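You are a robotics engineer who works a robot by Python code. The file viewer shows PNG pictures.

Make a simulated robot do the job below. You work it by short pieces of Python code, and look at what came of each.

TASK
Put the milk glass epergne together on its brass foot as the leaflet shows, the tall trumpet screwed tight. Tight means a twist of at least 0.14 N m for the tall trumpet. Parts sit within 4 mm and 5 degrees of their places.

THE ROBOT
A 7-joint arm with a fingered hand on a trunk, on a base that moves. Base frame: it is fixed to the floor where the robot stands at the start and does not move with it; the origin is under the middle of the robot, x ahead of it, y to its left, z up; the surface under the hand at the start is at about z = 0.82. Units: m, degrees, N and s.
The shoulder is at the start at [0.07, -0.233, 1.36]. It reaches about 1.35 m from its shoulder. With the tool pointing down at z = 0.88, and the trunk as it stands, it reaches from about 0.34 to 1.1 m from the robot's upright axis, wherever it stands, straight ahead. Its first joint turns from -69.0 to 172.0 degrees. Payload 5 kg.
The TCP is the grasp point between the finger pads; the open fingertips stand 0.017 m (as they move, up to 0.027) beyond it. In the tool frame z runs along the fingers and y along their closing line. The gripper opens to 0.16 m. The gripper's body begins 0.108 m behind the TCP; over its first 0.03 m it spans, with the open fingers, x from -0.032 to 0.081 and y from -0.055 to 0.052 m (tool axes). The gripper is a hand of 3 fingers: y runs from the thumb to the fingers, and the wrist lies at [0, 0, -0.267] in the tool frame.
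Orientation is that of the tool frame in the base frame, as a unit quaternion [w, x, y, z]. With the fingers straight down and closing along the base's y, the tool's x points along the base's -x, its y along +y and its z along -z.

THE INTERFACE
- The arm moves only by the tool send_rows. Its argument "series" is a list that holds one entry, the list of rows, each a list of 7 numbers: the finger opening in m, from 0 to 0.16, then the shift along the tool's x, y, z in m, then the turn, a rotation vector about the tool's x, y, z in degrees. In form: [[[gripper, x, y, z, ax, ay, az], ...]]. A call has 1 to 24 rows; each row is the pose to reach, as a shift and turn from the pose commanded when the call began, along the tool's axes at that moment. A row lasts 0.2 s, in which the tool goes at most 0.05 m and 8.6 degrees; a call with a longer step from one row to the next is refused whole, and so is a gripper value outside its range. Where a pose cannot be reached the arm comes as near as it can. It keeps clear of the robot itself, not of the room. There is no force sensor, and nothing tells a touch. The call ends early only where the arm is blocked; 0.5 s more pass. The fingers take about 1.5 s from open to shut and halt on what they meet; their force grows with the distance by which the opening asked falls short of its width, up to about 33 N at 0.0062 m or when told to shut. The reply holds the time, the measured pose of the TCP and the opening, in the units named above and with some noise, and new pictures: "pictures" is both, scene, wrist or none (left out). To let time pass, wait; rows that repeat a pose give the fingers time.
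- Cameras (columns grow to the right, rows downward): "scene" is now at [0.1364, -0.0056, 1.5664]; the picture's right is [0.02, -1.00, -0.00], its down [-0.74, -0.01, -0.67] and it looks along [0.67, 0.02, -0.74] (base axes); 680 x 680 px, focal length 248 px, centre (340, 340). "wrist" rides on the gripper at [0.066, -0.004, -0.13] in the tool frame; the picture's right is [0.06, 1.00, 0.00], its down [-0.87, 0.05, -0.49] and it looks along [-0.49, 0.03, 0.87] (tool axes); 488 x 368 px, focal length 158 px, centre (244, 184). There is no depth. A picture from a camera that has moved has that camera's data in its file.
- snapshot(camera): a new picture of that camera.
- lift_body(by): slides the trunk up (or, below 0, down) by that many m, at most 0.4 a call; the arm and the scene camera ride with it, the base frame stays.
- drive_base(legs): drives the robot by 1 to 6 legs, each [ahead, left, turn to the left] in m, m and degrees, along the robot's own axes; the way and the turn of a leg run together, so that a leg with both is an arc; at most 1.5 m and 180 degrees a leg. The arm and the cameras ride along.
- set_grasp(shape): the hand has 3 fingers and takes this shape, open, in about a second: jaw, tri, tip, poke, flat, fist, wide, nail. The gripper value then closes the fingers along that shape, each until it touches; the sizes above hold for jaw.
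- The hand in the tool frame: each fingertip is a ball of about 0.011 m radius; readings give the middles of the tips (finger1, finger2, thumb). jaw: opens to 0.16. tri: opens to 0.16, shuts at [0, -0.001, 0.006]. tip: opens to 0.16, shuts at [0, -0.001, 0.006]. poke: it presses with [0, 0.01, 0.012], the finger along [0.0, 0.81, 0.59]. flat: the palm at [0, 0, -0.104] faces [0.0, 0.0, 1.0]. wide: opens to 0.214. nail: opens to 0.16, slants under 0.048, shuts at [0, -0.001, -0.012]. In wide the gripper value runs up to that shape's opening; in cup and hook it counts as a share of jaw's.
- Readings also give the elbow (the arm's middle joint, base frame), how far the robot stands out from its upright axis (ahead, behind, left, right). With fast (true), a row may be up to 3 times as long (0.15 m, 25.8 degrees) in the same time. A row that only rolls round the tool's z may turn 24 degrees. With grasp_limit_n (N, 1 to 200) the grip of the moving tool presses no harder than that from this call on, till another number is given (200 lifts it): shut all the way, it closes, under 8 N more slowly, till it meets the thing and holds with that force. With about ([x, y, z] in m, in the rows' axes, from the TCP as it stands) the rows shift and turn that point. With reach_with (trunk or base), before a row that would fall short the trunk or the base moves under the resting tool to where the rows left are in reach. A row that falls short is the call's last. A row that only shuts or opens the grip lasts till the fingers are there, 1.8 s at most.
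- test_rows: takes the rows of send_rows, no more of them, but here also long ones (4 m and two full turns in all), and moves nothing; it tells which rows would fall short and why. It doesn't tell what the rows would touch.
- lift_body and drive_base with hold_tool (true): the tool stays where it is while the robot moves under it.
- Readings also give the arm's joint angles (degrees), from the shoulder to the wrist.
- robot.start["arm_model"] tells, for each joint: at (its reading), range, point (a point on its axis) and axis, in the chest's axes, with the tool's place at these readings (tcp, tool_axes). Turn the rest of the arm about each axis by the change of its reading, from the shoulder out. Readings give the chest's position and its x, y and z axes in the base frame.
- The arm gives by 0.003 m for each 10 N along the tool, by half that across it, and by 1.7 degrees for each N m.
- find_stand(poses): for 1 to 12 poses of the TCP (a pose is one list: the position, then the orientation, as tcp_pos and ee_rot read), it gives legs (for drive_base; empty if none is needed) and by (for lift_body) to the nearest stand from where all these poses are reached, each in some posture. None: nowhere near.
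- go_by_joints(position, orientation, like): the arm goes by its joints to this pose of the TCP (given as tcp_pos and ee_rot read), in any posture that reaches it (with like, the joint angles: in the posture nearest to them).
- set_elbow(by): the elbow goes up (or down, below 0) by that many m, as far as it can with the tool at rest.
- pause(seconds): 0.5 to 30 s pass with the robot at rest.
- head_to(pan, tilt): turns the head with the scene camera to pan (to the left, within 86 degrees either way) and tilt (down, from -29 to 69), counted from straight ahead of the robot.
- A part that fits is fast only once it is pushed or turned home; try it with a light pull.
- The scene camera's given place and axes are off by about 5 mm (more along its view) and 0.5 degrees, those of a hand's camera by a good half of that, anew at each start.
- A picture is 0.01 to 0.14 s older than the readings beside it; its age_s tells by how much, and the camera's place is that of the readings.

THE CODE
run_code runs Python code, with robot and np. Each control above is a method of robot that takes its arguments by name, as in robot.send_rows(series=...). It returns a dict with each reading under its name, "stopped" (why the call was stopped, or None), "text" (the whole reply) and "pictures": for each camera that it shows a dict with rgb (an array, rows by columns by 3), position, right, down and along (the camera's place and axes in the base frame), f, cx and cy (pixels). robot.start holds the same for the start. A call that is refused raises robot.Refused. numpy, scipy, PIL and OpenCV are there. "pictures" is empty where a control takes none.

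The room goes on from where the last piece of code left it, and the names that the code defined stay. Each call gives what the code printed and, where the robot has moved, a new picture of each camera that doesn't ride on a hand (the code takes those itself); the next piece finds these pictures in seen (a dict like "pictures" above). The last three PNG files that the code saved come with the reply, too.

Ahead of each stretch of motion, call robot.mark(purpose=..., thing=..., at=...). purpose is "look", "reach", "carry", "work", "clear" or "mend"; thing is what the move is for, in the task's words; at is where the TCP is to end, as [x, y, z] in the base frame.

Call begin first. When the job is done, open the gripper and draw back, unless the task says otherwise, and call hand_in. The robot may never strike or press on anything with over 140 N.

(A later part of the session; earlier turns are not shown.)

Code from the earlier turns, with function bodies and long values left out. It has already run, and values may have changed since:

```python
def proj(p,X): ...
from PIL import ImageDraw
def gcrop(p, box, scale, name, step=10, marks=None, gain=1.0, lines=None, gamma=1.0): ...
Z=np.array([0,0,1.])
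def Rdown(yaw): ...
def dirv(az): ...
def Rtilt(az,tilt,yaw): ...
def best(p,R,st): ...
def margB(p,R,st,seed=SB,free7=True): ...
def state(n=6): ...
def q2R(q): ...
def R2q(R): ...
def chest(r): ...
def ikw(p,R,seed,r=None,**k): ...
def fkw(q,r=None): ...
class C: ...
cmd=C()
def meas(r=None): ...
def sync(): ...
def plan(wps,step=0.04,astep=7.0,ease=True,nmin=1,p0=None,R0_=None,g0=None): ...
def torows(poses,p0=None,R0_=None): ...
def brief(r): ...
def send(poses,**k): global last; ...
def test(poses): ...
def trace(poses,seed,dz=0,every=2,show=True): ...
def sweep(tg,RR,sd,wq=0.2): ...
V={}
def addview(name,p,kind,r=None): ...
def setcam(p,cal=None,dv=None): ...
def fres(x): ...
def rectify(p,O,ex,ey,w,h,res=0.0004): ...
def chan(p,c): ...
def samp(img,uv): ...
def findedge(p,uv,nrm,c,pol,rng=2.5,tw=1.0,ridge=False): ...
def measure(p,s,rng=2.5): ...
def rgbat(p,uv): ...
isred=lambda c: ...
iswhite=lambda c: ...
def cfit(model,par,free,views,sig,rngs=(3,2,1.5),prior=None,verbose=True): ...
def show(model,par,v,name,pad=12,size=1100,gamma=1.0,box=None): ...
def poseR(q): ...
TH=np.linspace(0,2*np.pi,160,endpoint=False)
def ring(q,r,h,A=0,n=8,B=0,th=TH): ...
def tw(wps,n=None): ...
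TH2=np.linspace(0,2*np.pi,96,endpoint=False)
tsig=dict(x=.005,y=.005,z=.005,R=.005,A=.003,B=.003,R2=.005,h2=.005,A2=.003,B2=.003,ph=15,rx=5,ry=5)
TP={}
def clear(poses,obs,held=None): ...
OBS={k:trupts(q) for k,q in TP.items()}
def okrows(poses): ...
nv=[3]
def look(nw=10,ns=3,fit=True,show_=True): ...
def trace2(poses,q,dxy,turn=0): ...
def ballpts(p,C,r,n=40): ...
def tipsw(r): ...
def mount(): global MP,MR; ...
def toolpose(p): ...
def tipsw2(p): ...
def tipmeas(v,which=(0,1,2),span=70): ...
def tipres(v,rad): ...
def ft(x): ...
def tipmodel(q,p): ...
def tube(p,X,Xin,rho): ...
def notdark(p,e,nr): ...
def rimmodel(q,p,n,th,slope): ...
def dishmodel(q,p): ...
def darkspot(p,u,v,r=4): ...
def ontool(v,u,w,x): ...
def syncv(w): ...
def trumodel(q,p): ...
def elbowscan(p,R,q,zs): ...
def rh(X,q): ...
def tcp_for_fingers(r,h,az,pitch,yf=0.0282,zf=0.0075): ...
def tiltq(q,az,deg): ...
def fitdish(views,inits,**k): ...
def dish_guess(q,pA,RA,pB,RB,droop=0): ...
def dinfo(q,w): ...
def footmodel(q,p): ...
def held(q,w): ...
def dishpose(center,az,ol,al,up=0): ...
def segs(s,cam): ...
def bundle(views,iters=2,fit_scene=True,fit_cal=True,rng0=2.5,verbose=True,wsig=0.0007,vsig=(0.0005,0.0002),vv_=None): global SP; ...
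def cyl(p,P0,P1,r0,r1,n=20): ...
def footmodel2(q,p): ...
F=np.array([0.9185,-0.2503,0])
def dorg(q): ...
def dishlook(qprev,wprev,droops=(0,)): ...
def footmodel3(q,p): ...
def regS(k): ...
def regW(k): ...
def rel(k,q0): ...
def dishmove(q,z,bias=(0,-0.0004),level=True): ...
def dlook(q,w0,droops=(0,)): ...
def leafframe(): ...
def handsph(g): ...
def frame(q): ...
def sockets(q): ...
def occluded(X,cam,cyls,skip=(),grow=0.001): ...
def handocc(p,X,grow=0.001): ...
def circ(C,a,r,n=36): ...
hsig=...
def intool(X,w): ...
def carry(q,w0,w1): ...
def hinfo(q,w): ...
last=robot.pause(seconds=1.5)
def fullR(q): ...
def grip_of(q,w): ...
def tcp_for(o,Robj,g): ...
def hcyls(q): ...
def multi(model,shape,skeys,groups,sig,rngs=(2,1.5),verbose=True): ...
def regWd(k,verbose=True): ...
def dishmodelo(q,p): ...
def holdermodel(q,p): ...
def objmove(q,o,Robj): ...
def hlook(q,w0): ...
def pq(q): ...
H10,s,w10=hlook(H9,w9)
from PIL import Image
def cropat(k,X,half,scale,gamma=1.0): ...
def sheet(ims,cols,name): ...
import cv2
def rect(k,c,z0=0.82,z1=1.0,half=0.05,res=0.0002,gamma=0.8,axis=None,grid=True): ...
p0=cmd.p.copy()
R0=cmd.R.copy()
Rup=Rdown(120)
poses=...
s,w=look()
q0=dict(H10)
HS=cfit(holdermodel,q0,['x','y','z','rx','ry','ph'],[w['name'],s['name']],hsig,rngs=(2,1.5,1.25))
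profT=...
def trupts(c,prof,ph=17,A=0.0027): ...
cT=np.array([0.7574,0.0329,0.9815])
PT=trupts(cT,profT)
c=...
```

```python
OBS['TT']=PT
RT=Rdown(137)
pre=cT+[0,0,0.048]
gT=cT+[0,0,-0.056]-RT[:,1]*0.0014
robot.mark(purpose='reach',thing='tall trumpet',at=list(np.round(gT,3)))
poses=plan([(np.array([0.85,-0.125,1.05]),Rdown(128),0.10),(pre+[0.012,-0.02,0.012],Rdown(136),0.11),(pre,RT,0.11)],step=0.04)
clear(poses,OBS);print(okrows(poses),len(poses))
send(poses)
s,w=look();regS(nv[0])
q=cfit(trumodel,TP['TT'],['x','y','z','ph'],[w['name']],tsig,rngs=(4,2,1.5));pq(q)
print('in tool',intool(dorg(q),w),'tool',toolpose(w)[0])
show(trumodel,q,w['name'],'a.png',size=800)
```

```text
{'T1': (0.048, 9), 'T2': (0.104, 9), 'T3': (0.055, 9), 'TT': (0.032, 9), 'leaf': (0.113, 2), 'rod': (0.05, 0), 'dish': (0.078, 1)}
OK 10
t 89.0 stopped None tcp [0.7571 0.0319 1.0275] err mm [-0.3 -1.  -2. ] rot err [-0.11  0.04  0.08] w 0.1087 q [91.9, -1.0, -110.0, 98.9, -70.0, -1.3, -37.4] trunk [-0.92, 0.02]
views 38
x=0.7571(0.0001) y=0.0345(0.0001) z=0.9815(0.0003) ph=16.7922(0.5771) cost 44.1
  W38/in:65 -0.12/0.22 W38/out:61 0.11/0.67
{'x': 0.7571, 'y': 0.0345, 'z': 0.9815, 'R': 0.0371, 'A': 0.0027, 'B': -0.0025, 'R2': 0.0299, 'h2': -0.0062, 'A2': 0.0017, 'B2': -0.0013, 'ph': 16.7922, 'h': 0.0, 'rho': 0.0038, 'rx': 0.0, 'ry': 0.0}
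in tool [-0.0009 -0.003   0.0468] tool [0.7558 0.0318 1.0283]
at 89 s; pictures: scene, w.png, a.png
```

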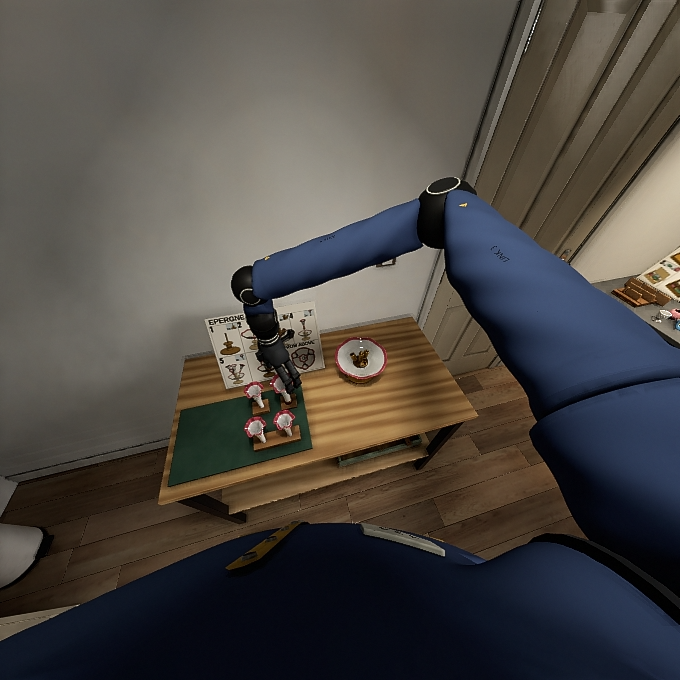

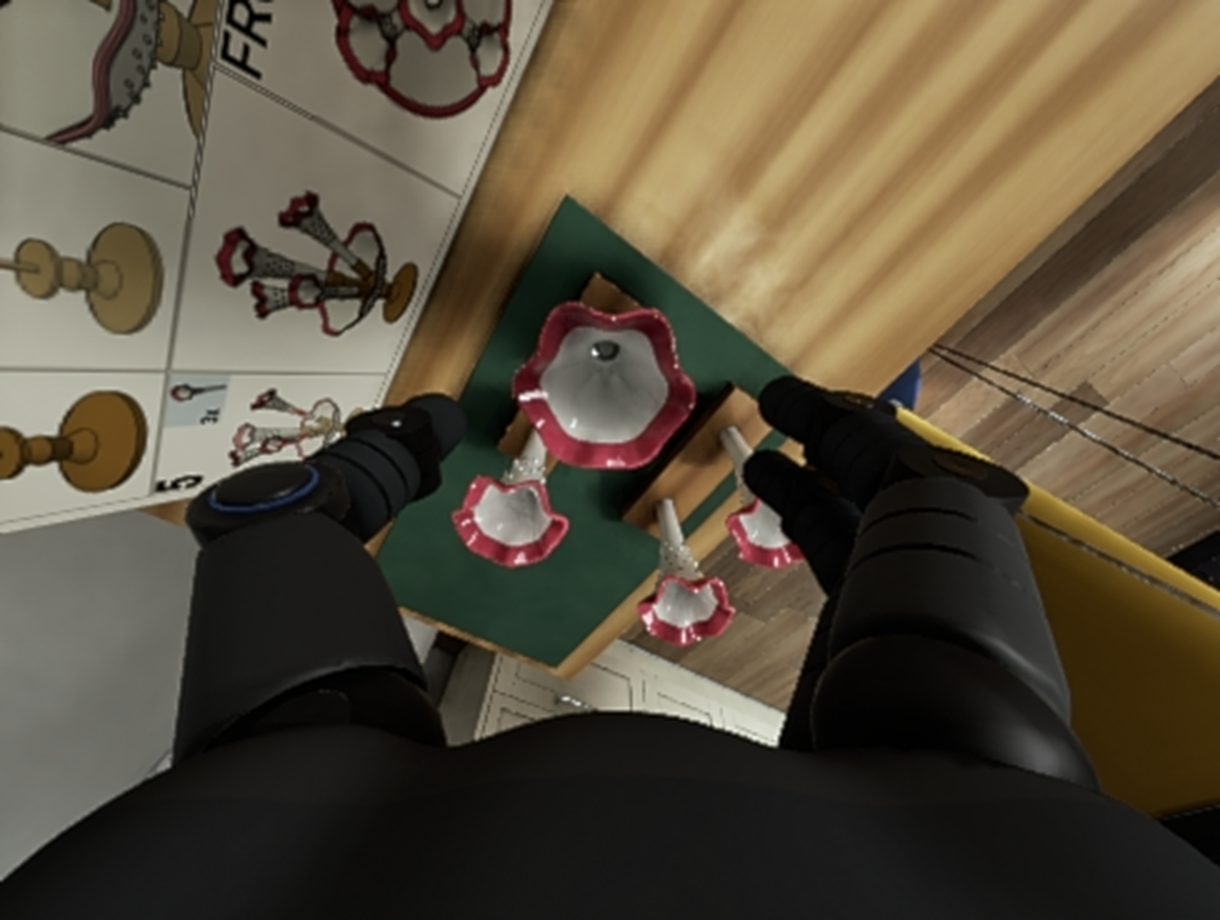

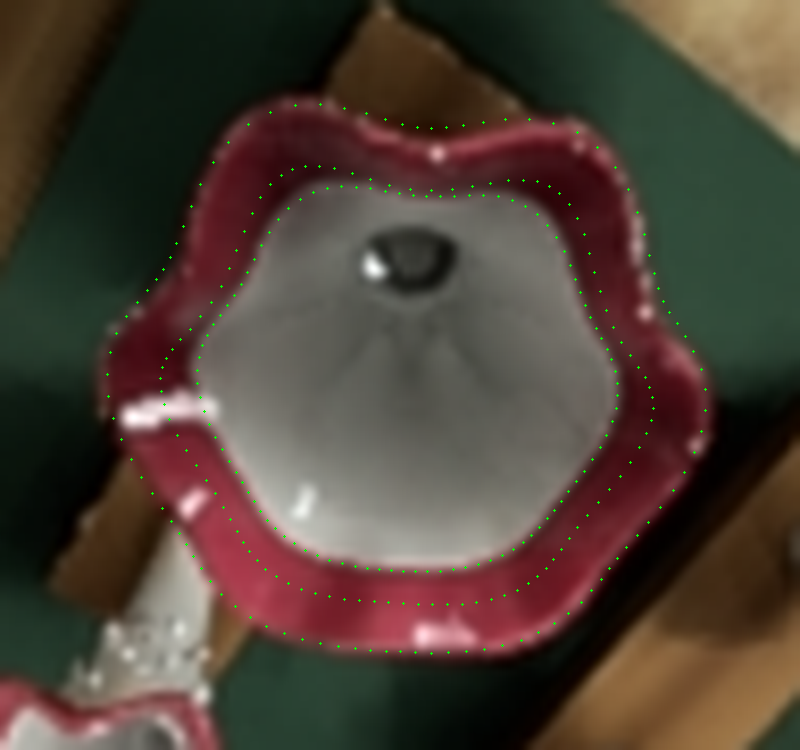

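```python
print(tsig)
q2=cfit(trumodel,q,['x','y','z','ph','R','A','B','R2','h2','A2','B2','rho'],[w['name']],tsig,rngs=(3,2,1.5,1.25),prior={'z':(0.9815,0.0005)});pq(q2)
show(trumodel,q2,w['name'],'a.png',size=900)
for nm in ['T1','T2','T3']:
    qq=cfit(trumodel,TP[nm],['x','y','ph'],[w['name']],tsig,rngs=(4,2,1.5));print(nm,np.round((dorg(qq)-dorg(TP[nm]))*1000,1))
print(last['fingertips'])
```

```text
{'x': 0.005, 'y': 0.005, 'z': 0.005, 'R': 0.005, 'A': 0.003, 'B': 0.003, 'R2': 0.005, 'h2': 0.005, 'A2': 0.003, 'B2': 0.003, 'ph': 15, 'rx': 5, 'ry': 5, 'rho': 0.001, 'h': 0.005}
x=0.7568(0.0002) y=0.0350(0.0002) z=0.9815(0.0005) ph=15.9825(0.2518) R=0.0392(0.0013) A=0.0040(0.0003) B=-0.0038(0.0001) R2=0.0304(0.0002) h2=-0.0088(0.0005) A2=0.0024(0.0005) B2=-0.0019(0.0002) rho=0.0020(0.0011) cost 13.3
  W38/in:64 -0.00/0.09 W38/out:67 -0.00/0.28
{'x': 0.7568, 'y': 0.035, 'z': 0.9815, 'R': 0.0392, 'A': 0.004, 'B': -0.0038, 'R2': 0.0304, 'h2': -0.0088, 'A2': 0.0024, 'B2': -0.0019, 'ph': 15.9825, 'h': 0.0, 'rho': 0.002, 'rx': 0.0, 'ry': 0.0}
x=0.6239(0.0003) y=0.0065(0.0002) ph=16.8144(1.4914) cost 10.4
  W38/in:32 0.03/0.13 W38/out:22 -0.84/0.51
T1 [-1.2  1.2  0. ]
x=0.5977(0.0003) y=0.0941(0.0002) ph=13.9209(1.0616) cost 15.4
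  W38/in:55 -0.04/0.26 W38/out:47 -0.16/0.58
T2 [-2.5  2.1  0. ]
x=0.7291(0.0001) y=0.1319(0.0002) ph=15.6374(1.1231) cost 31.3
  W38/in:67 -0.23/0.25 W38/out:71 0.18/0.57
T3 [-0.8  3.1  0. ]
[[0.0147, 0.0651, 0.0073], [-0.0153, 0.0654, 0.0063], [-0.0004, -0.0679, 0.0046]]
at 89 s; pictures: a.png
```

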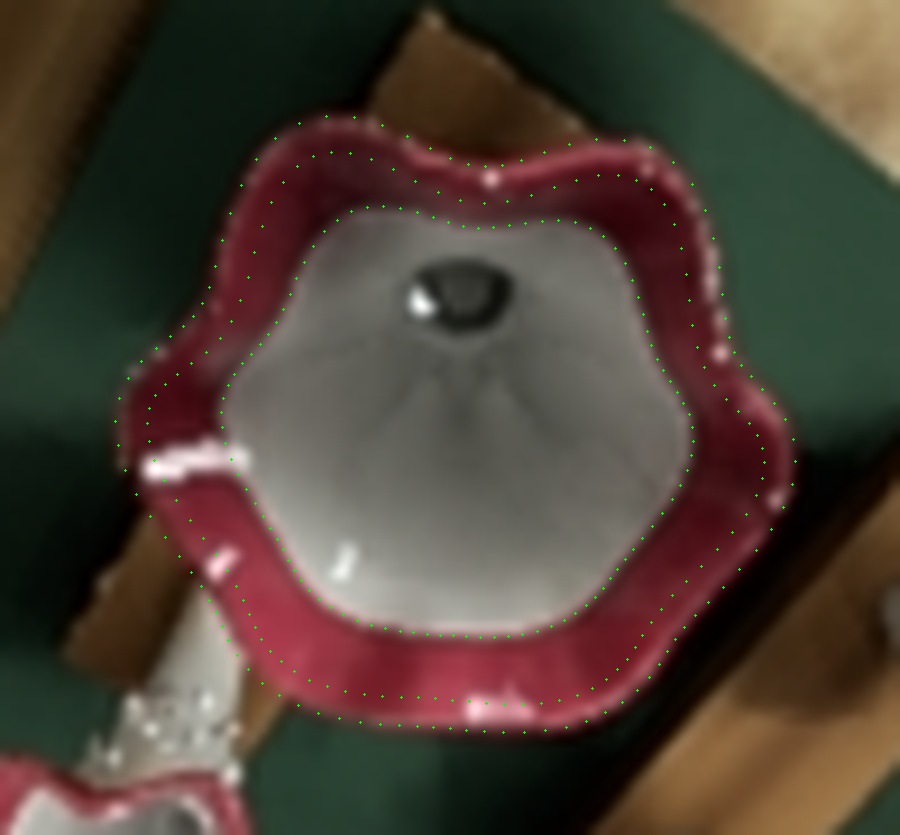

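```python
TT0=q2;TP['TT']=dict(q2,x=0.7574,y=0.0329)
it=intool(dorg(q2),w);print(it)
tgt=np.array([-0.0003,0.001,-0.058])
pg=cmd.p+cmd.R@(it-tgt);print(pg,pg-cmd.p)
cTc=cmd.p+cmd.R@it
profT[0,1]=0.0412;PTc=trupts(cTc,profT,16,0.0038)
p0=cmd.p.copy()
poses=plan([(np.r_[pg[:2],p0[2]-0.02],RT,0.114),(np.r_[pg[:2],p0[2]-0.065],RT,0.11),(pg,RT,0.07)],step=0.022)
clear(poses,dict(OBS,TT=PTc))
for p,R,g in poses: print(np.round(p,4),round(g,3))
print(okrows(poses))
send(poses)
s,w=look();regS(nv[0])
q3=cfit(trumodel,dict(q2),['x','y','z','ph','rx','ry'],[w['name']],tsig,rngs=(5,3,2,1.5));pq(q3)
print('in tool',intool(dorg(q3),w),'tool',toolpose(w)[0],last['fingertips'])
show(trumodel,q3,w['name'],'a.png',size=1000,pad=40)
```

```text
[-0.0015 -0.0031  0.0468]
[0.7593 0.0367 0.9247] [ 0.0019  0.0038 -0.1048]
{'T1': (0.034, 3), 'T2': (0.095, 6), 'T3': (0.04, 5), 'TT': (0.005, 6), 'leaf': (0.105, 6), 'rod': (0.265, 6), 'dish': (0.182, 6)}
[0.7588 0.0356 1.0187] 0.112
[0.7593 0.0367 1.0005] 0.113
[0.7593 0.0367 0.982 ] 0.112
[0.7593 0.0367 0.9635] 0.109
[0.7593 0.0367 0.945 ] 0.09
[0.7593 0.0367 0.9312] 0.076
[0.7593 0.0367 0.9247] 0.07
OK
t 90.9 stopped None tcp [0.7584 0.0341 0.9238] err mm [-0.9 -2.6 -0.9] rot err [-0.11  0.04  0.08] w 0.0754 q [85.4, -2.9, -115.4, 92.7, -65.2, -5.9, -41.4] trunk [-0.92, 0.02]
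views 39
x=0.7568(0.0001) y=0.0350(0.0001) z=0.9816(0.0001) ph=16.1625(0.2288) rx=-0.1566(0.2513) ry=-0.2319(0.1950) cost 22.3
  W39/in:28 0.04/0.29 W39/out:46 -0.04/0.50
{'x': 0.7568, 'y': 0.035, 'z': 0.9816, 'R': 0.0392, 'A': 0.004, 'B': -0.0038, 'R2': 0.0304, 'h2': -0.0088, 'A2': 0.0024, 'B2': -0.0019, 'ph': 16.1625, 'h': 0.0, 'rho': 0.002, 'rx': -0.1566, 'ry': -0.2319}
in tool [-0.0003 -0.     -0.0589] tool [0.757  0.0347 0.9227] [[0.0144, 0.0466, 0.0066], [-0.0152, 0.0478, 0.007], [-0.0002, -0.0501, 0.0052]]
at 91 s; pictures: scene, w.png, a.png
```

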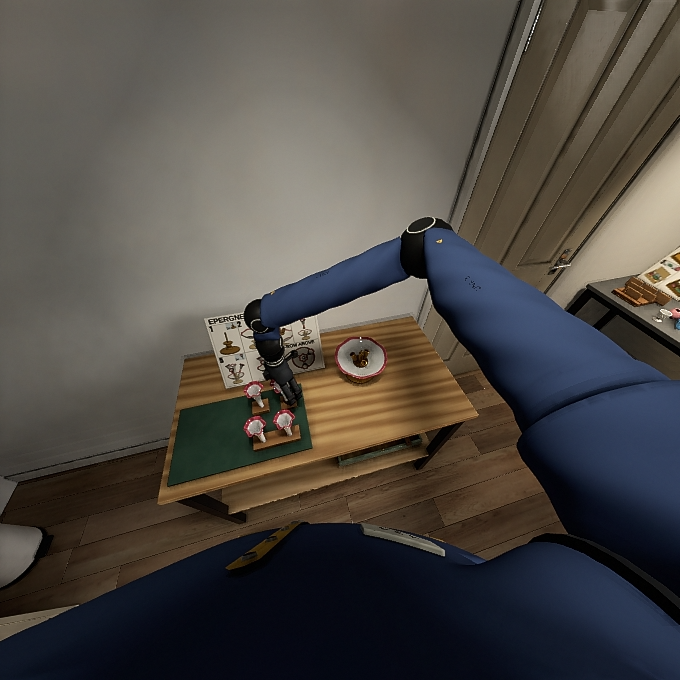

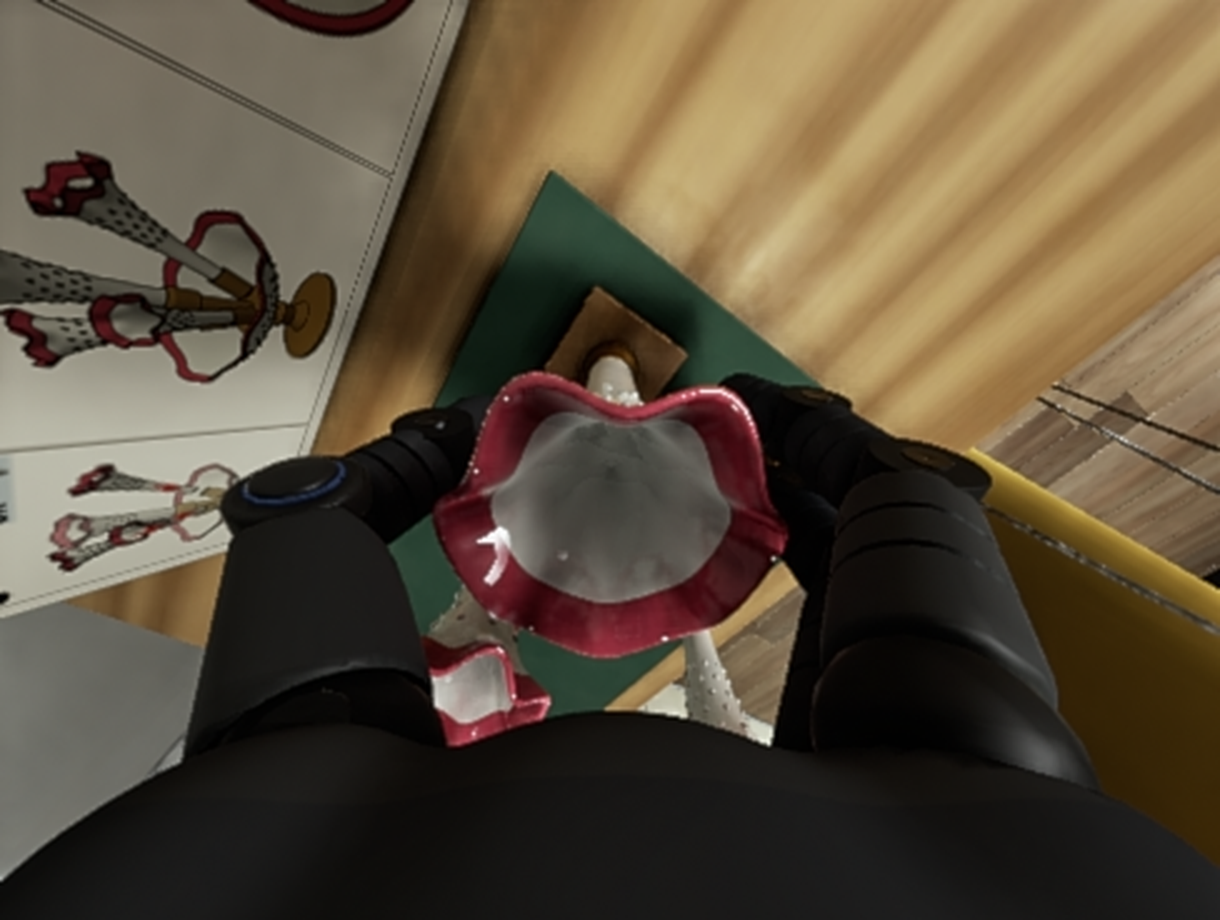

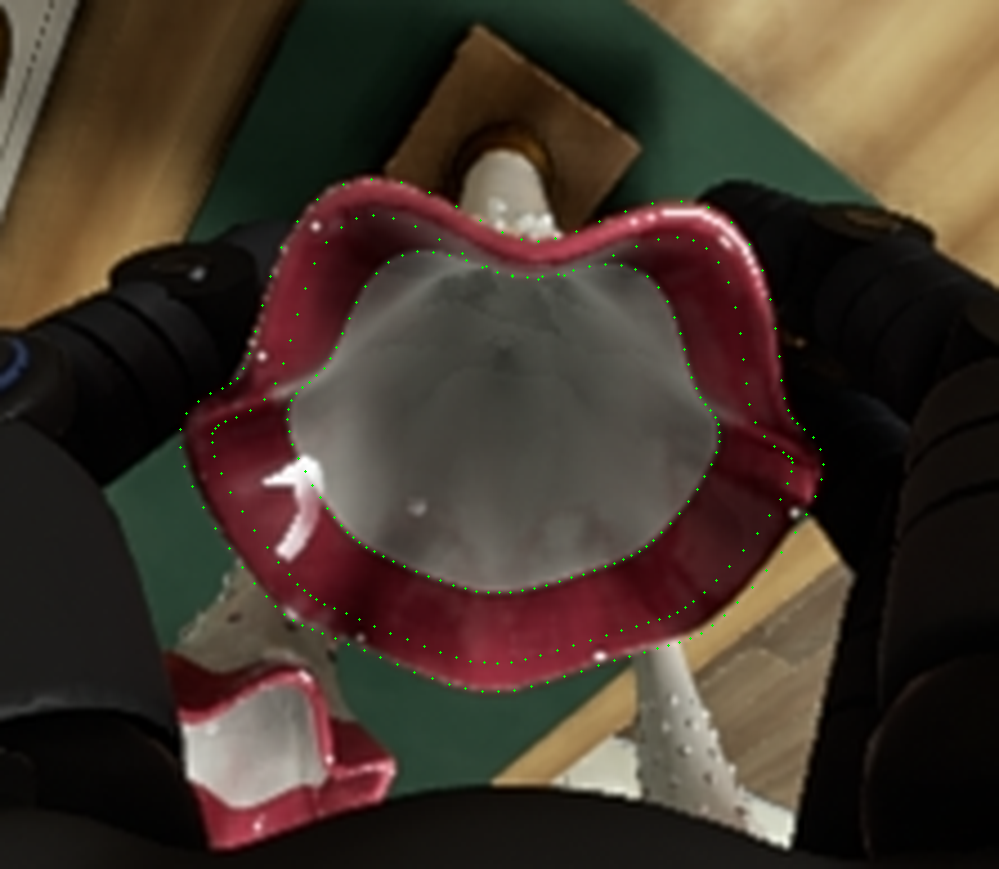

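```python
TT1=q3;w39=w
send([(cmd.p.copy(),RT,0.0)],grasp_limit_n=12)
s,w=look();regS(nv[0])
q4=cfit(trumodel,carry(q3,w39,w),['x','y','z','ph','rx','ry'],[w['name']],tsig,rngs=(5,3,2,1.5));pq(q4)
print('in tool',intool(dorg(q4),w),'tool',toolpose(w)[0],last['fingertips'])
show(trumodel,q4,w['name'],'a.png',size=1000,pad=40,gamma=0.7)
```

```text
t 93.0 stopped None tcp [0.7586 0.0341 0.9235] err mm [-0.7 -2.6 -1.2] rot err [-0.11  0.04  0.08] w 0.023 q [85.4, -2.9, -115.4, 92.7, -65.2, -5.9, -41.4] trunk [-0.92, 0.02]
views 40
x=0.7552(0.0001) y=0.0343(0.0001) z=0.9817(0.0001) ph=14.7864(0.1857) rx=-0.3376(0.2245) ry=-0.1376(0.1939) cost 14.7
  W40/in:29 0.04/0.28 W40/out:40 -0.05/0.36
{'x': 0.7552, 'y': 0.0343, 'z': 0.9817, 'R': 0.0392, 'A': 0.004, 'B': -0.0038, 'R2': 0.0304, 'h2': -0.0088, 'A2': 0.0024, 'B2': -0.0019, 'ph': 14.7864, 'h': 0.0, 'rho': 0.002, 'rx': -0.3376, 'ry': -0.1376}
in tool [-0.0012  0.0017 -0.0593] tool [0.7572 0.0346 0.9224] [[0.0155, 0.0216, 0.0072], [-0.0149, 0.0209, 0.0061], [-0.0005, -0.0254, 0.0048]]
at 93 s; pictures: scene, w.png, a.png
```

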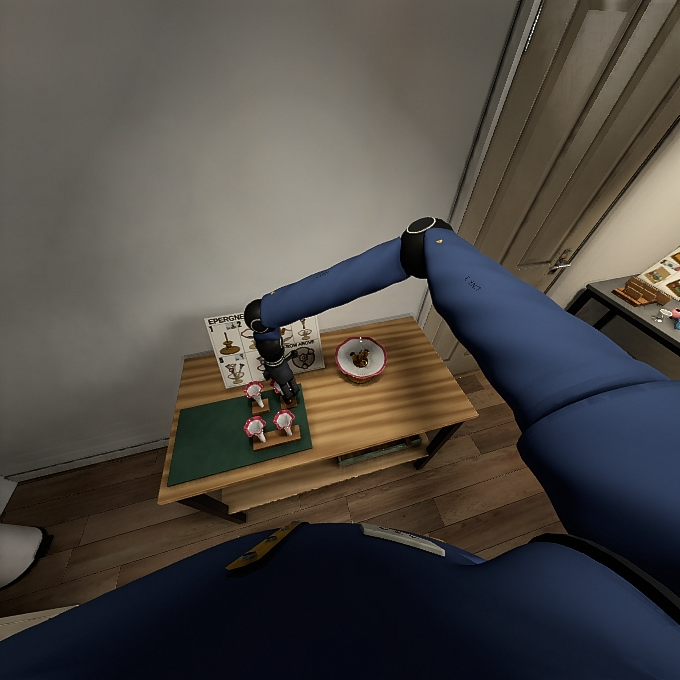

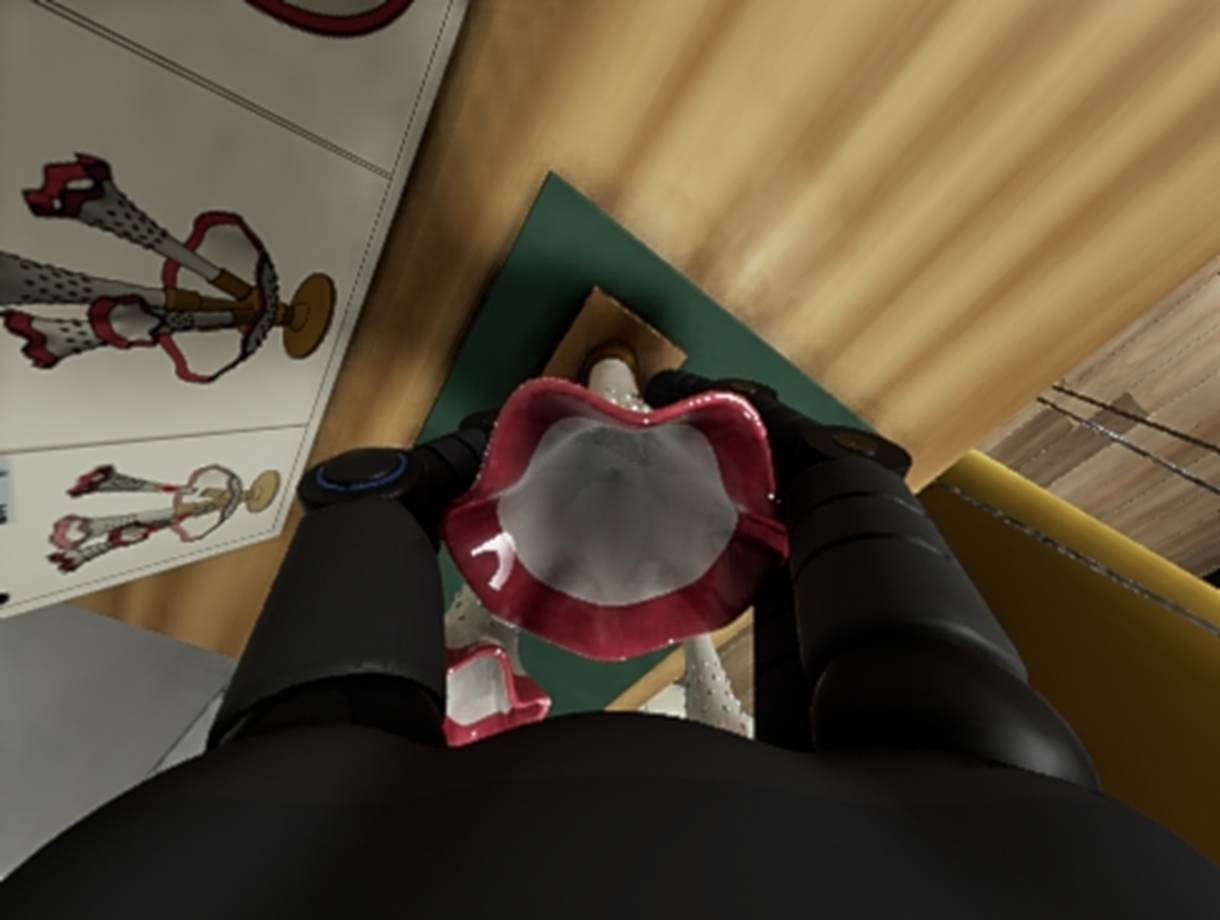

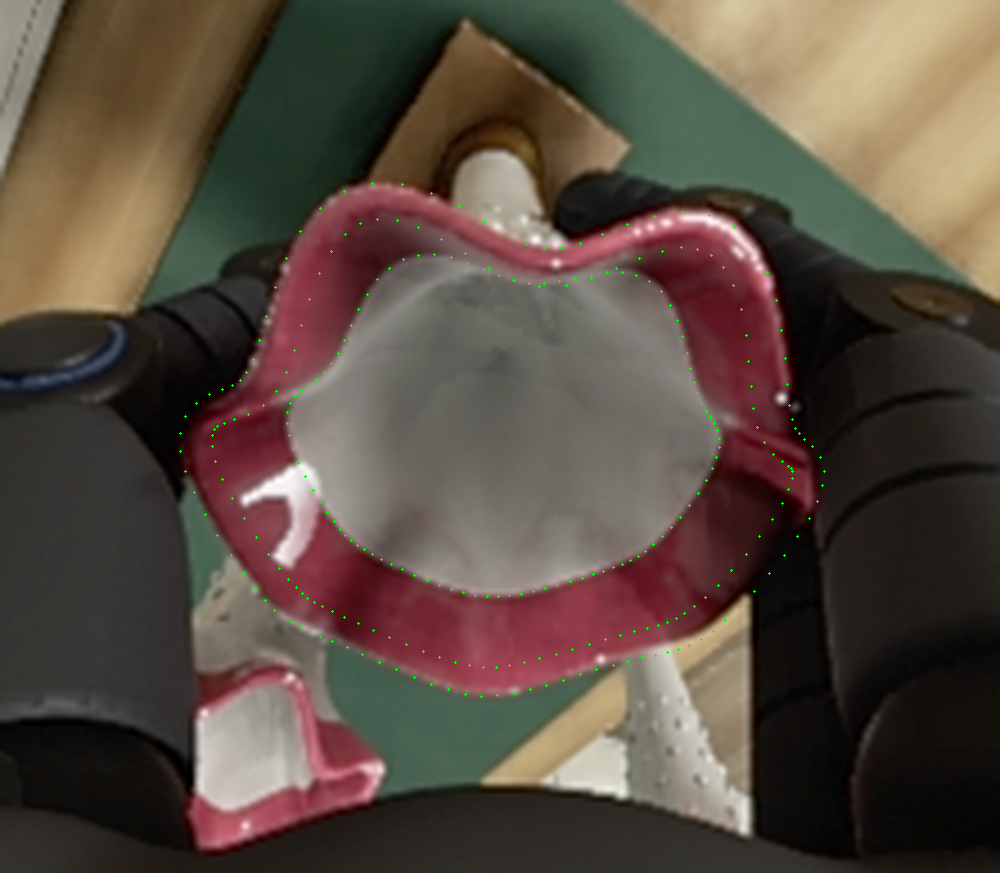

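```python
w40=w
robot.mark(purpose='carry',thing='tall trumpet',at=[0.9185,-0.2503,1.04])
p0=cmd.p.copy()
poses=[(p0+[0,0,z],RT,0.0) for z in (0.003,0.008,0.015,0.024,0.036,0.048,0.055)]
send(poses,grasp_limit_n=18)
s,w=look();regS(nv[0])
q5=cfit(trumodel,carry(q4,w40,w),['x','y','z','ph','rx','ry'],[w['name']],tsig,rngs=(5,3,2,1.5));pq(q5)
print('in tool',intool(dorg(q5),w),'tool',toolpose(w)[0],last['fingertips'])
show(trumodel,q5,w['name'],'a.png',size=1000,pad=40,gamma=0.7)
u,v=proj(s,cT+[0,0,-0.06]);gcrop(s,(int(u-40),int(v-50),int(u+40),int(v+30)),12,'b.png',step=0,gamma=0.7)
```

```text
t 94.8 stopped None tcp [0.7587 0.0346 0.9774] err mm [-0.6 -2.1 -2.3] rot err [-0.11  0.04  0.08] w 0.0216 q [89.8, -2.1, -112.9, 96.5, -67.4, -2.9, -38.6] trunk [-0.92, 0.02]
views 41
x=0.7538(0.0001) y=0.0357(0.0001) z=1.0352(0.0002) ph=13.9274(0.2155) rx=0.4685(0.2303) ry=2.1036(0.2930) cost 20.5
  W41/in:30 -0.02/0.35 W41/out:36 -0.01/0.47
{'x': 0.7538, 'y': 0.0357, 'z': 1.0352, 'R': 0.0392, 'A': 0.004, 'B': -0.0038, 'R2': 0.0304, 'h2': -0.0088, 'A2': 0.0024, 'B2': -0.0019, 'ph': 13.9274, 'h': 0.0, 'rho': 0.002, 'rx': 0.4685, 'ry': 2.1036}
in tool [-0.0027  0.0012 -0.0569] tool [0.7566 0.0346 0.9783] [[0.0158, 0.021, 0.0069], [-0.0147, 0.0192, 0.0056], [0.0002, -0.0242, 0.0056]]
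at 95 s; pictures: scene, w.png, a.png, b.png
```

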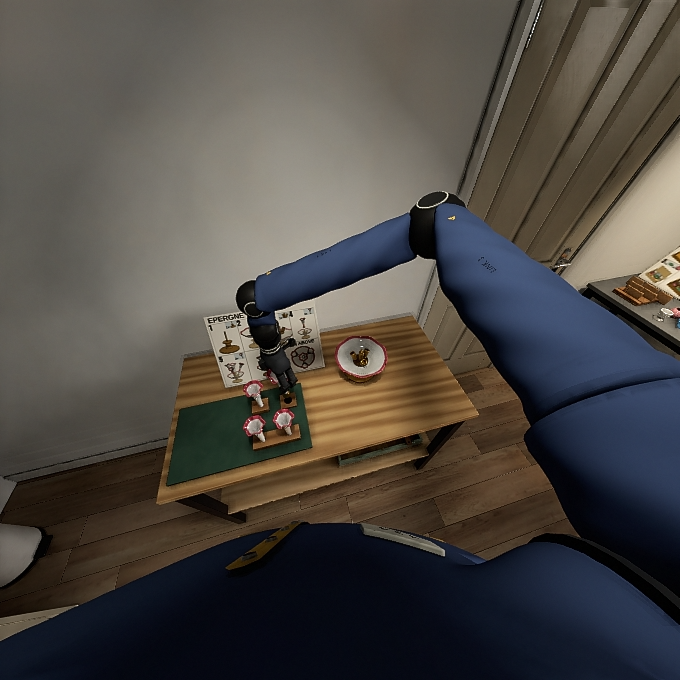

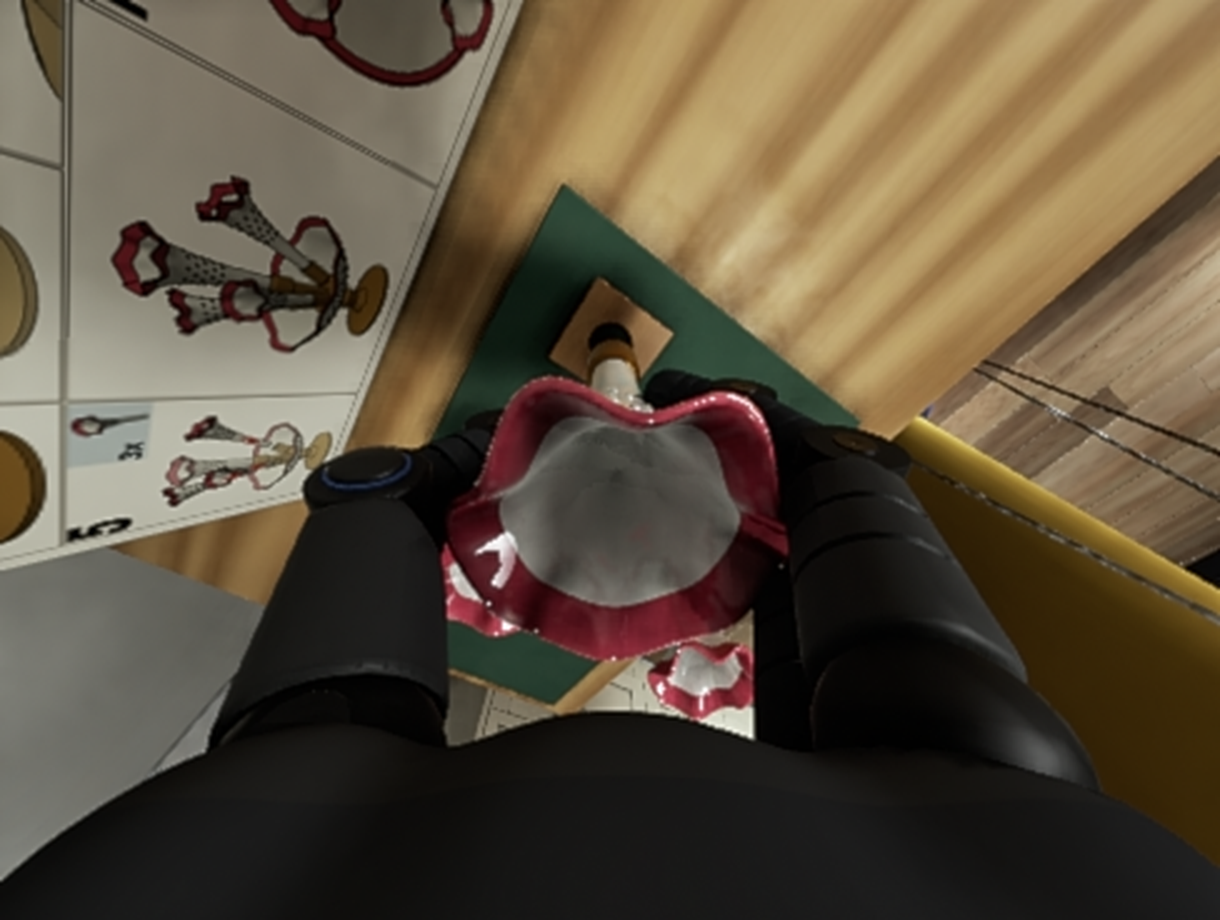

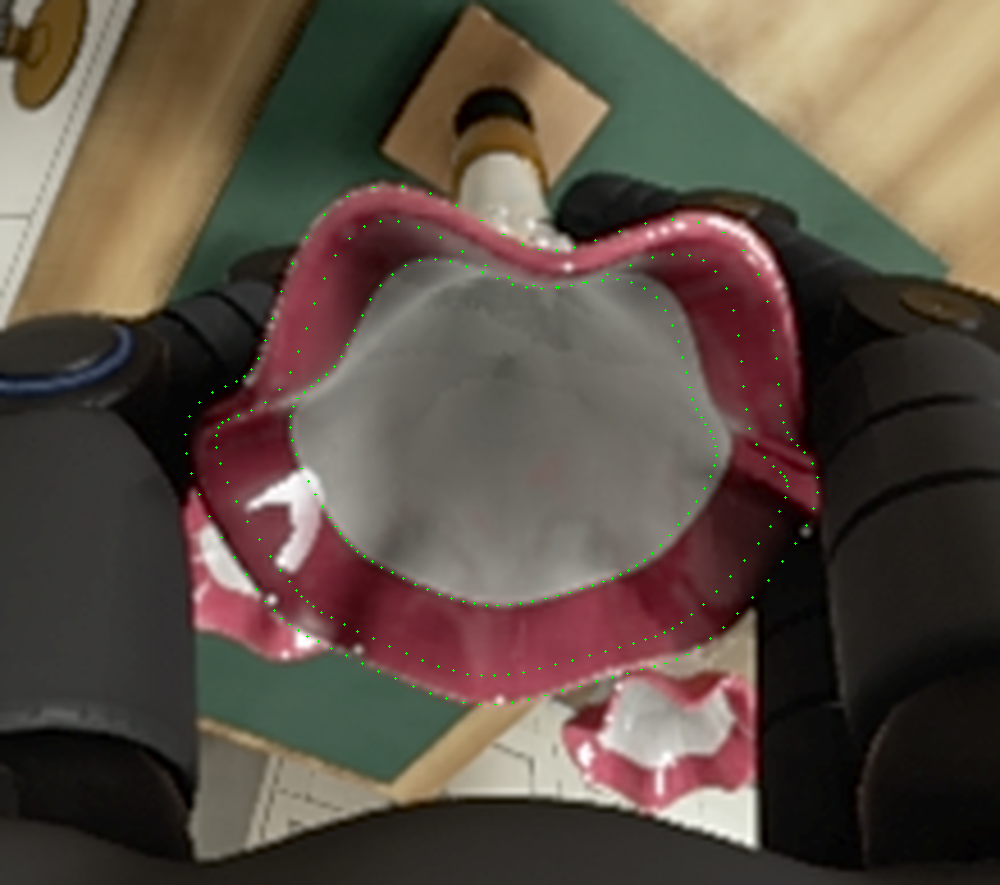

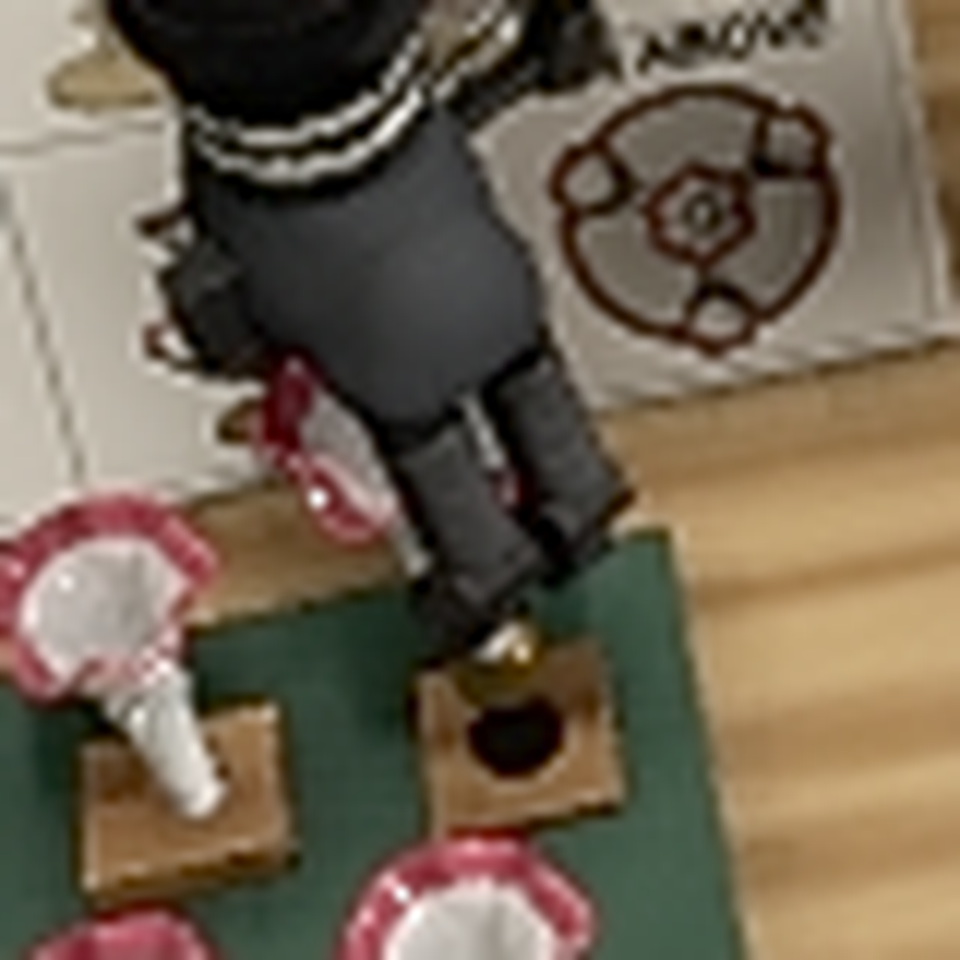

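```python
print(len(TH),len(TH2))
ims=[]
for k in ['W39','W40','W41']:
    gcrop(V[k],(220,125,270,175),10,'tmp.png',step=0,gamma=0.7);ims.append(Image.open('tmp.png').copy())
sheet(ims,3,'a.png')
```

```text
160 96
at 95 s; pictures: tmp.png, a.png
```

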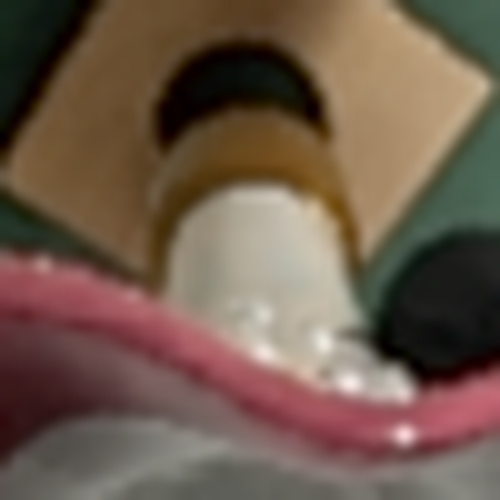

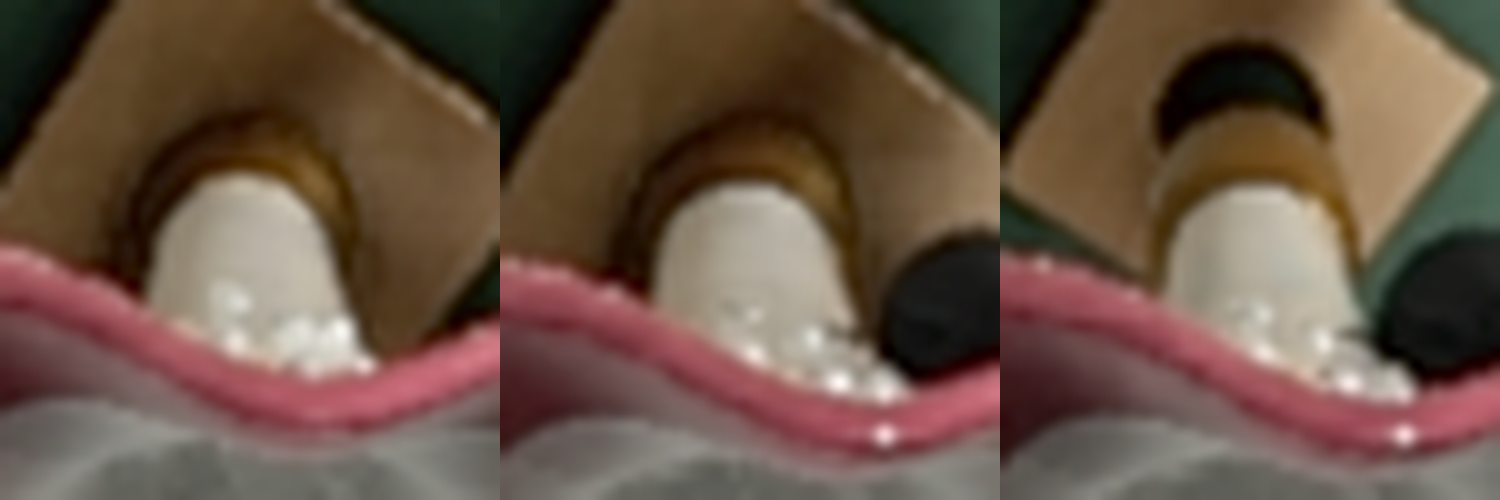

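```python
def axring(q,r,d,p,half=85,n=19):
    """near-side arc of a ring at depth d under the rim centre"""
    o=dorg(q);z=poseR(q)[:,2];C=o-z*d;e1=p['position']-C;e1-=z*(e1@z);e1/=np.linalg.norm(e1);e2=np.cross(z,e1)
    th=np.radians(np.linspace(-half,half,n));return C+r*(np.cos(th)[:,None]*e1+np.sin(th)[:,None]*e2),C
def rimocc(q,p,X):
    # is X hidden by the flare?
    o=dorg(q);R=poseR(q);Xl=(X-o)@R;cl=(p['position']-o)@R;occ=np.zeros(len(X),bool)
    for zz in np.linspace(-0.005,0.005,5):
        t=(zz-Xl[:,2])/(cl[2]-Xl[:,2]);P=Xl+t[:,None]*(cl-Xl);a=np.arctan2(P[:,1],P[:,0]);wv=np.cos(6*(a-np.radians(q['ph'])))
        occ|=(np.abs(q['A']*wv-zz)<0.002)&(np.hypot(P[:,0],P[:,1])<q['R']+q['B']*wv+q['rho']+0.0012)
    return occ
def rim2(q,p):
    Rm=poseR(q);C=dorg(q);th=TH2
    Xc=ring(q,q['R'],0,q['A'],6,q['B'],th);Xo,Xi2=tube(p,Xc,C,q['rho'])
    Xi=ring(q,q['R2'],q['h2'],q['A2'],6,q['B2'],th)
    rad=ring(q,1,0,th=th)-ring(q,0,0,th=th)
    tt=np.roll(Xi,-1,0)-np.roll(Xi,1,0);nrm=np.cross(Xc-Xi,tt);nrm/=np.linalg.norm(nrm,axis=1)[:,None];nrm*=np.sign(nrm@Rm[:,2])[:,None]
    vw=p['position']-Xi;vw/=np.linalg.norm(vw,axis=1)[:,None];cv=(nrm*vw).sum(1)
    red=lambda c:(c[:,0]>c[:,1]*1.5)&(c[:,2]>c[:,1]*0.85)&(c[:,0]>45)
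    gry=lambda c:(c.min(1)>45)&(c[:,0]<c[:,1]*1.3)
    fi=lambda p,e,nr:red(rgbat(p,e-2*nr))&gry(rgbat(p,e+2.5*nr))&(cv>0.15)
    fo=lambda p,e,nr:red(rgbat(p,e+1.3*nr))&~red(rgbat(p,e-2.5*nr))
    if p['kind']=='S': return [('out',Xo,Xc,'RG',1,12,lambda p,e,nr:fo(p,e,nr)&~handocc(p,Xo,0.003))]
    return [('in',Xi,Xi+(C-Rm[:,2]*0.05-Xi)*0.05,'G',1,14,fi),('out',Xo,Xc,'gray',0,14,lambda p,e,nr:fo(p,e,nr)&(np.abs(rgbat(p,e-2.5*nr).mean(1)-rgbat(p,e+1.3*nr).mean(1))>22))]
def ttmodel(q,p):
    o=rim2(q,p);z=poseR(q)[:,2];c=dorg(q);px=np.linalg.norm(p['position']-c+z*0.12)/p['f']
    vis=lambda X:(lambda p,e,nr:~rimocc(q,p,X)&~handocc(p,X,px))
    X,C=axring(q,q['rg'],q['dg'],p,80);o.append(('g',X,C+(X-C)*0.5+z*0.004,'B',1,25,vis(X)))
    A,B,M=cyl(p,c-z*(q['dg']-0.004),c-z*0.085,q['rg']+0.0001,q['rs'],12)
    for nm,X in(('sa',A),('sb',B)): o.append((nm,X,M,'B',1,25,vis(X)))
    if q.get('free',0):
        X,C=axring(q,q['rf'],q['df'],p,70);o.append(('f',X,C+(X-C)*0.5+z*0.004,'gray',0,25,vis(X)))
    return o
tsg=dict(tsig,rg=0.002,dg=0.01,rs=0.002,rf=0.002,df=0.01)
sh=dict({k:v for k,v in TT1.items() if k[0]!='_'},rg=0.0115,dg=0.122,rs=0.013,rf=0.0135,df=0.152,free=0,rx=0,ry=0)
out=multi(ttmodel,sh,['R','A','B','R2','h2','A2','B2','rho','rg','dg','rs'],{'a':(dict(TT0,rx=0,ry=0),['x','y','ph'],['W38']),'b':(dict(TT1,rx=0,ry=0),['x','y','z','ph'],['W39'])},tsg,rngs=(3,2,1.5,1.25))
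show(ttmodel,out['b'],'W39','a.png',size=1100,pad=10,gamma=0.7)
```

```text
{'R': 0.04, 'A': 0.0042, 'B': -0.0037, 'R2': 0.0305, 'h2': -0.0089, 'A2': 0.0023, 'B2': -0.0018, 'rho': 0.0013, 'rg': 0.0112, 'dg': 0.1308, 'rs': 0.0146} 40.7
  a {'x': 0.7568, 'y': 0.035, 'z': 0.9815, 'rx': 0.0, 'ry': 0.0, 'ph': 16.0607}
  b {'x': 0.7568, 'y': 0.0349, 'z': 0.9816, 'rx': 0.0, 'ry': 0.0, 'ph': 16.3431}
at 95 s; pictures: a.png
```

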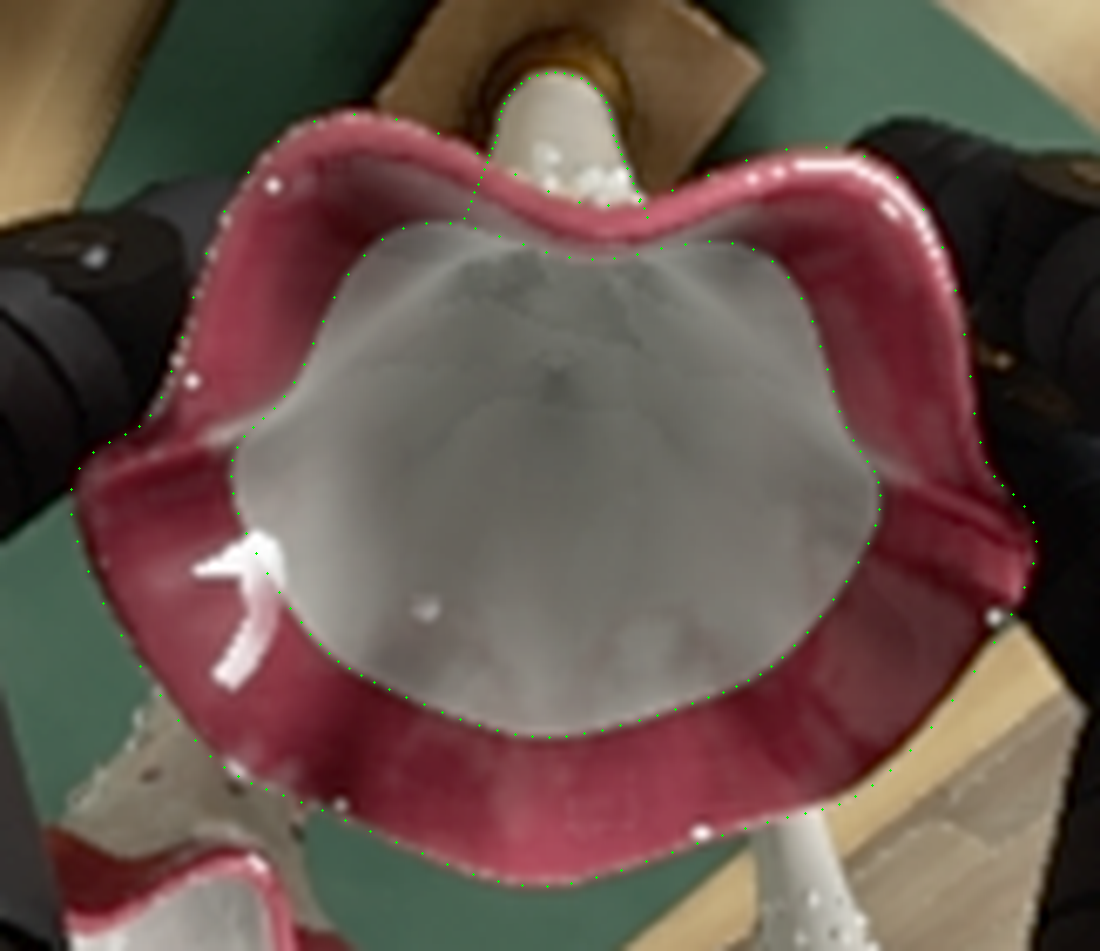

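```python
TS=out['b']
def samecam(q,w0,w1):
    """pose q seen in w0 -> same place in the picture of w1"""
    M0=np.array([w0['right'],w0['down'],w0['along']]).T;M1=np.array([w1['right'],w1['down'],w1['along']]).T
    return dish_guess(q,w0['position'],M0,w1['position'],M1,0)
def axinfo(q,w,L):
    z=poseR(q)[:,2];t,R=toolpose(w)
    print(' rim in tool',np.round(intool(dorg(q),w)*1000,1),'end in tool',np.round(intool(dorg(q)-z*L,w)*1000,1),'tilt',round(q['rx'],2),round(q['ry'],2),'ph',round(q['ph'],1),'cost',round(q['_cost'],1),'n',{k[1]:len(m[1]) for k,m in q['_ms'].items()})
FR=['x','y','z','rx','ry','ph']
q40=cfit(ttmodel,samecam(TS,V['W39'],V['W40']),FR,['W40'],tsg,rngs=(5,3,2,1.5),verbose=False);axinfo(q40,V['W40'],0.152)
q41=cfit(ttmodel,samecam(q40,V['W40'],V['W41']),FR,['W41'],tsg,rngs=(4,3,2,1.5),verbose=False);axinfo(q41,V['W41'],0.152)
RH=Rdown(232)
hov=np.array([F[0],F[1],1.078])+0.058*dirv(119)
p0=cmd.p.copy()
poses=plan([(p0+[0.02,-0.035,0.06],Rdown(155),0),(hov+[-0.04,0.07,0.005],Rdown(205),0),(hov,RH,0)],step=0.035,astep=7.5)
held=np.array([(0,0,z,r) for z,r in((0.03,0.014),(0.055,0.013),(0.08,0.015))])
OB2={k:v for k,v in OBS.items() if k!='TT'}
clear(poses,OB2,held);print(okrows(poses),len(poses))
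t=robot.test_rows(series=[torows(poses)]);print(t['text'])
```

```text
rim in tool [ -1.1   2.1 -59.3] end in tool [-1.3 -0.1 92.7] tilt 0.55 -0.51 ph 15.7 cost 31.6 n {'in': 71, 'out': 53, 'g': 19, 'sa': 8}
 rim in tool [ -0.9   2.5 -59.6] end in tool [-1.1  1.4 92.4] tilt 0.29 -0.28 ph 15.2 cost 28.4 n {'in': 65, 'out': 40, 'g': 19, 'sa': 3}
{'T1': (0.071, 0), 'T2': (0.114, 0), 'T3': (0.057, 0), 'leaf': (0.138, 0), 'rod': (0.05, 14), 'dish': (0.053, 11)}
OK 15
every row is in reach
fingertips at the last pose, as now bent (base frame): [[0.916, -0.202, 1.07], [0.897, -0.225, 1.071], [0.871, -0.186, 1.072]]
at 95 s; pictures: scene
```

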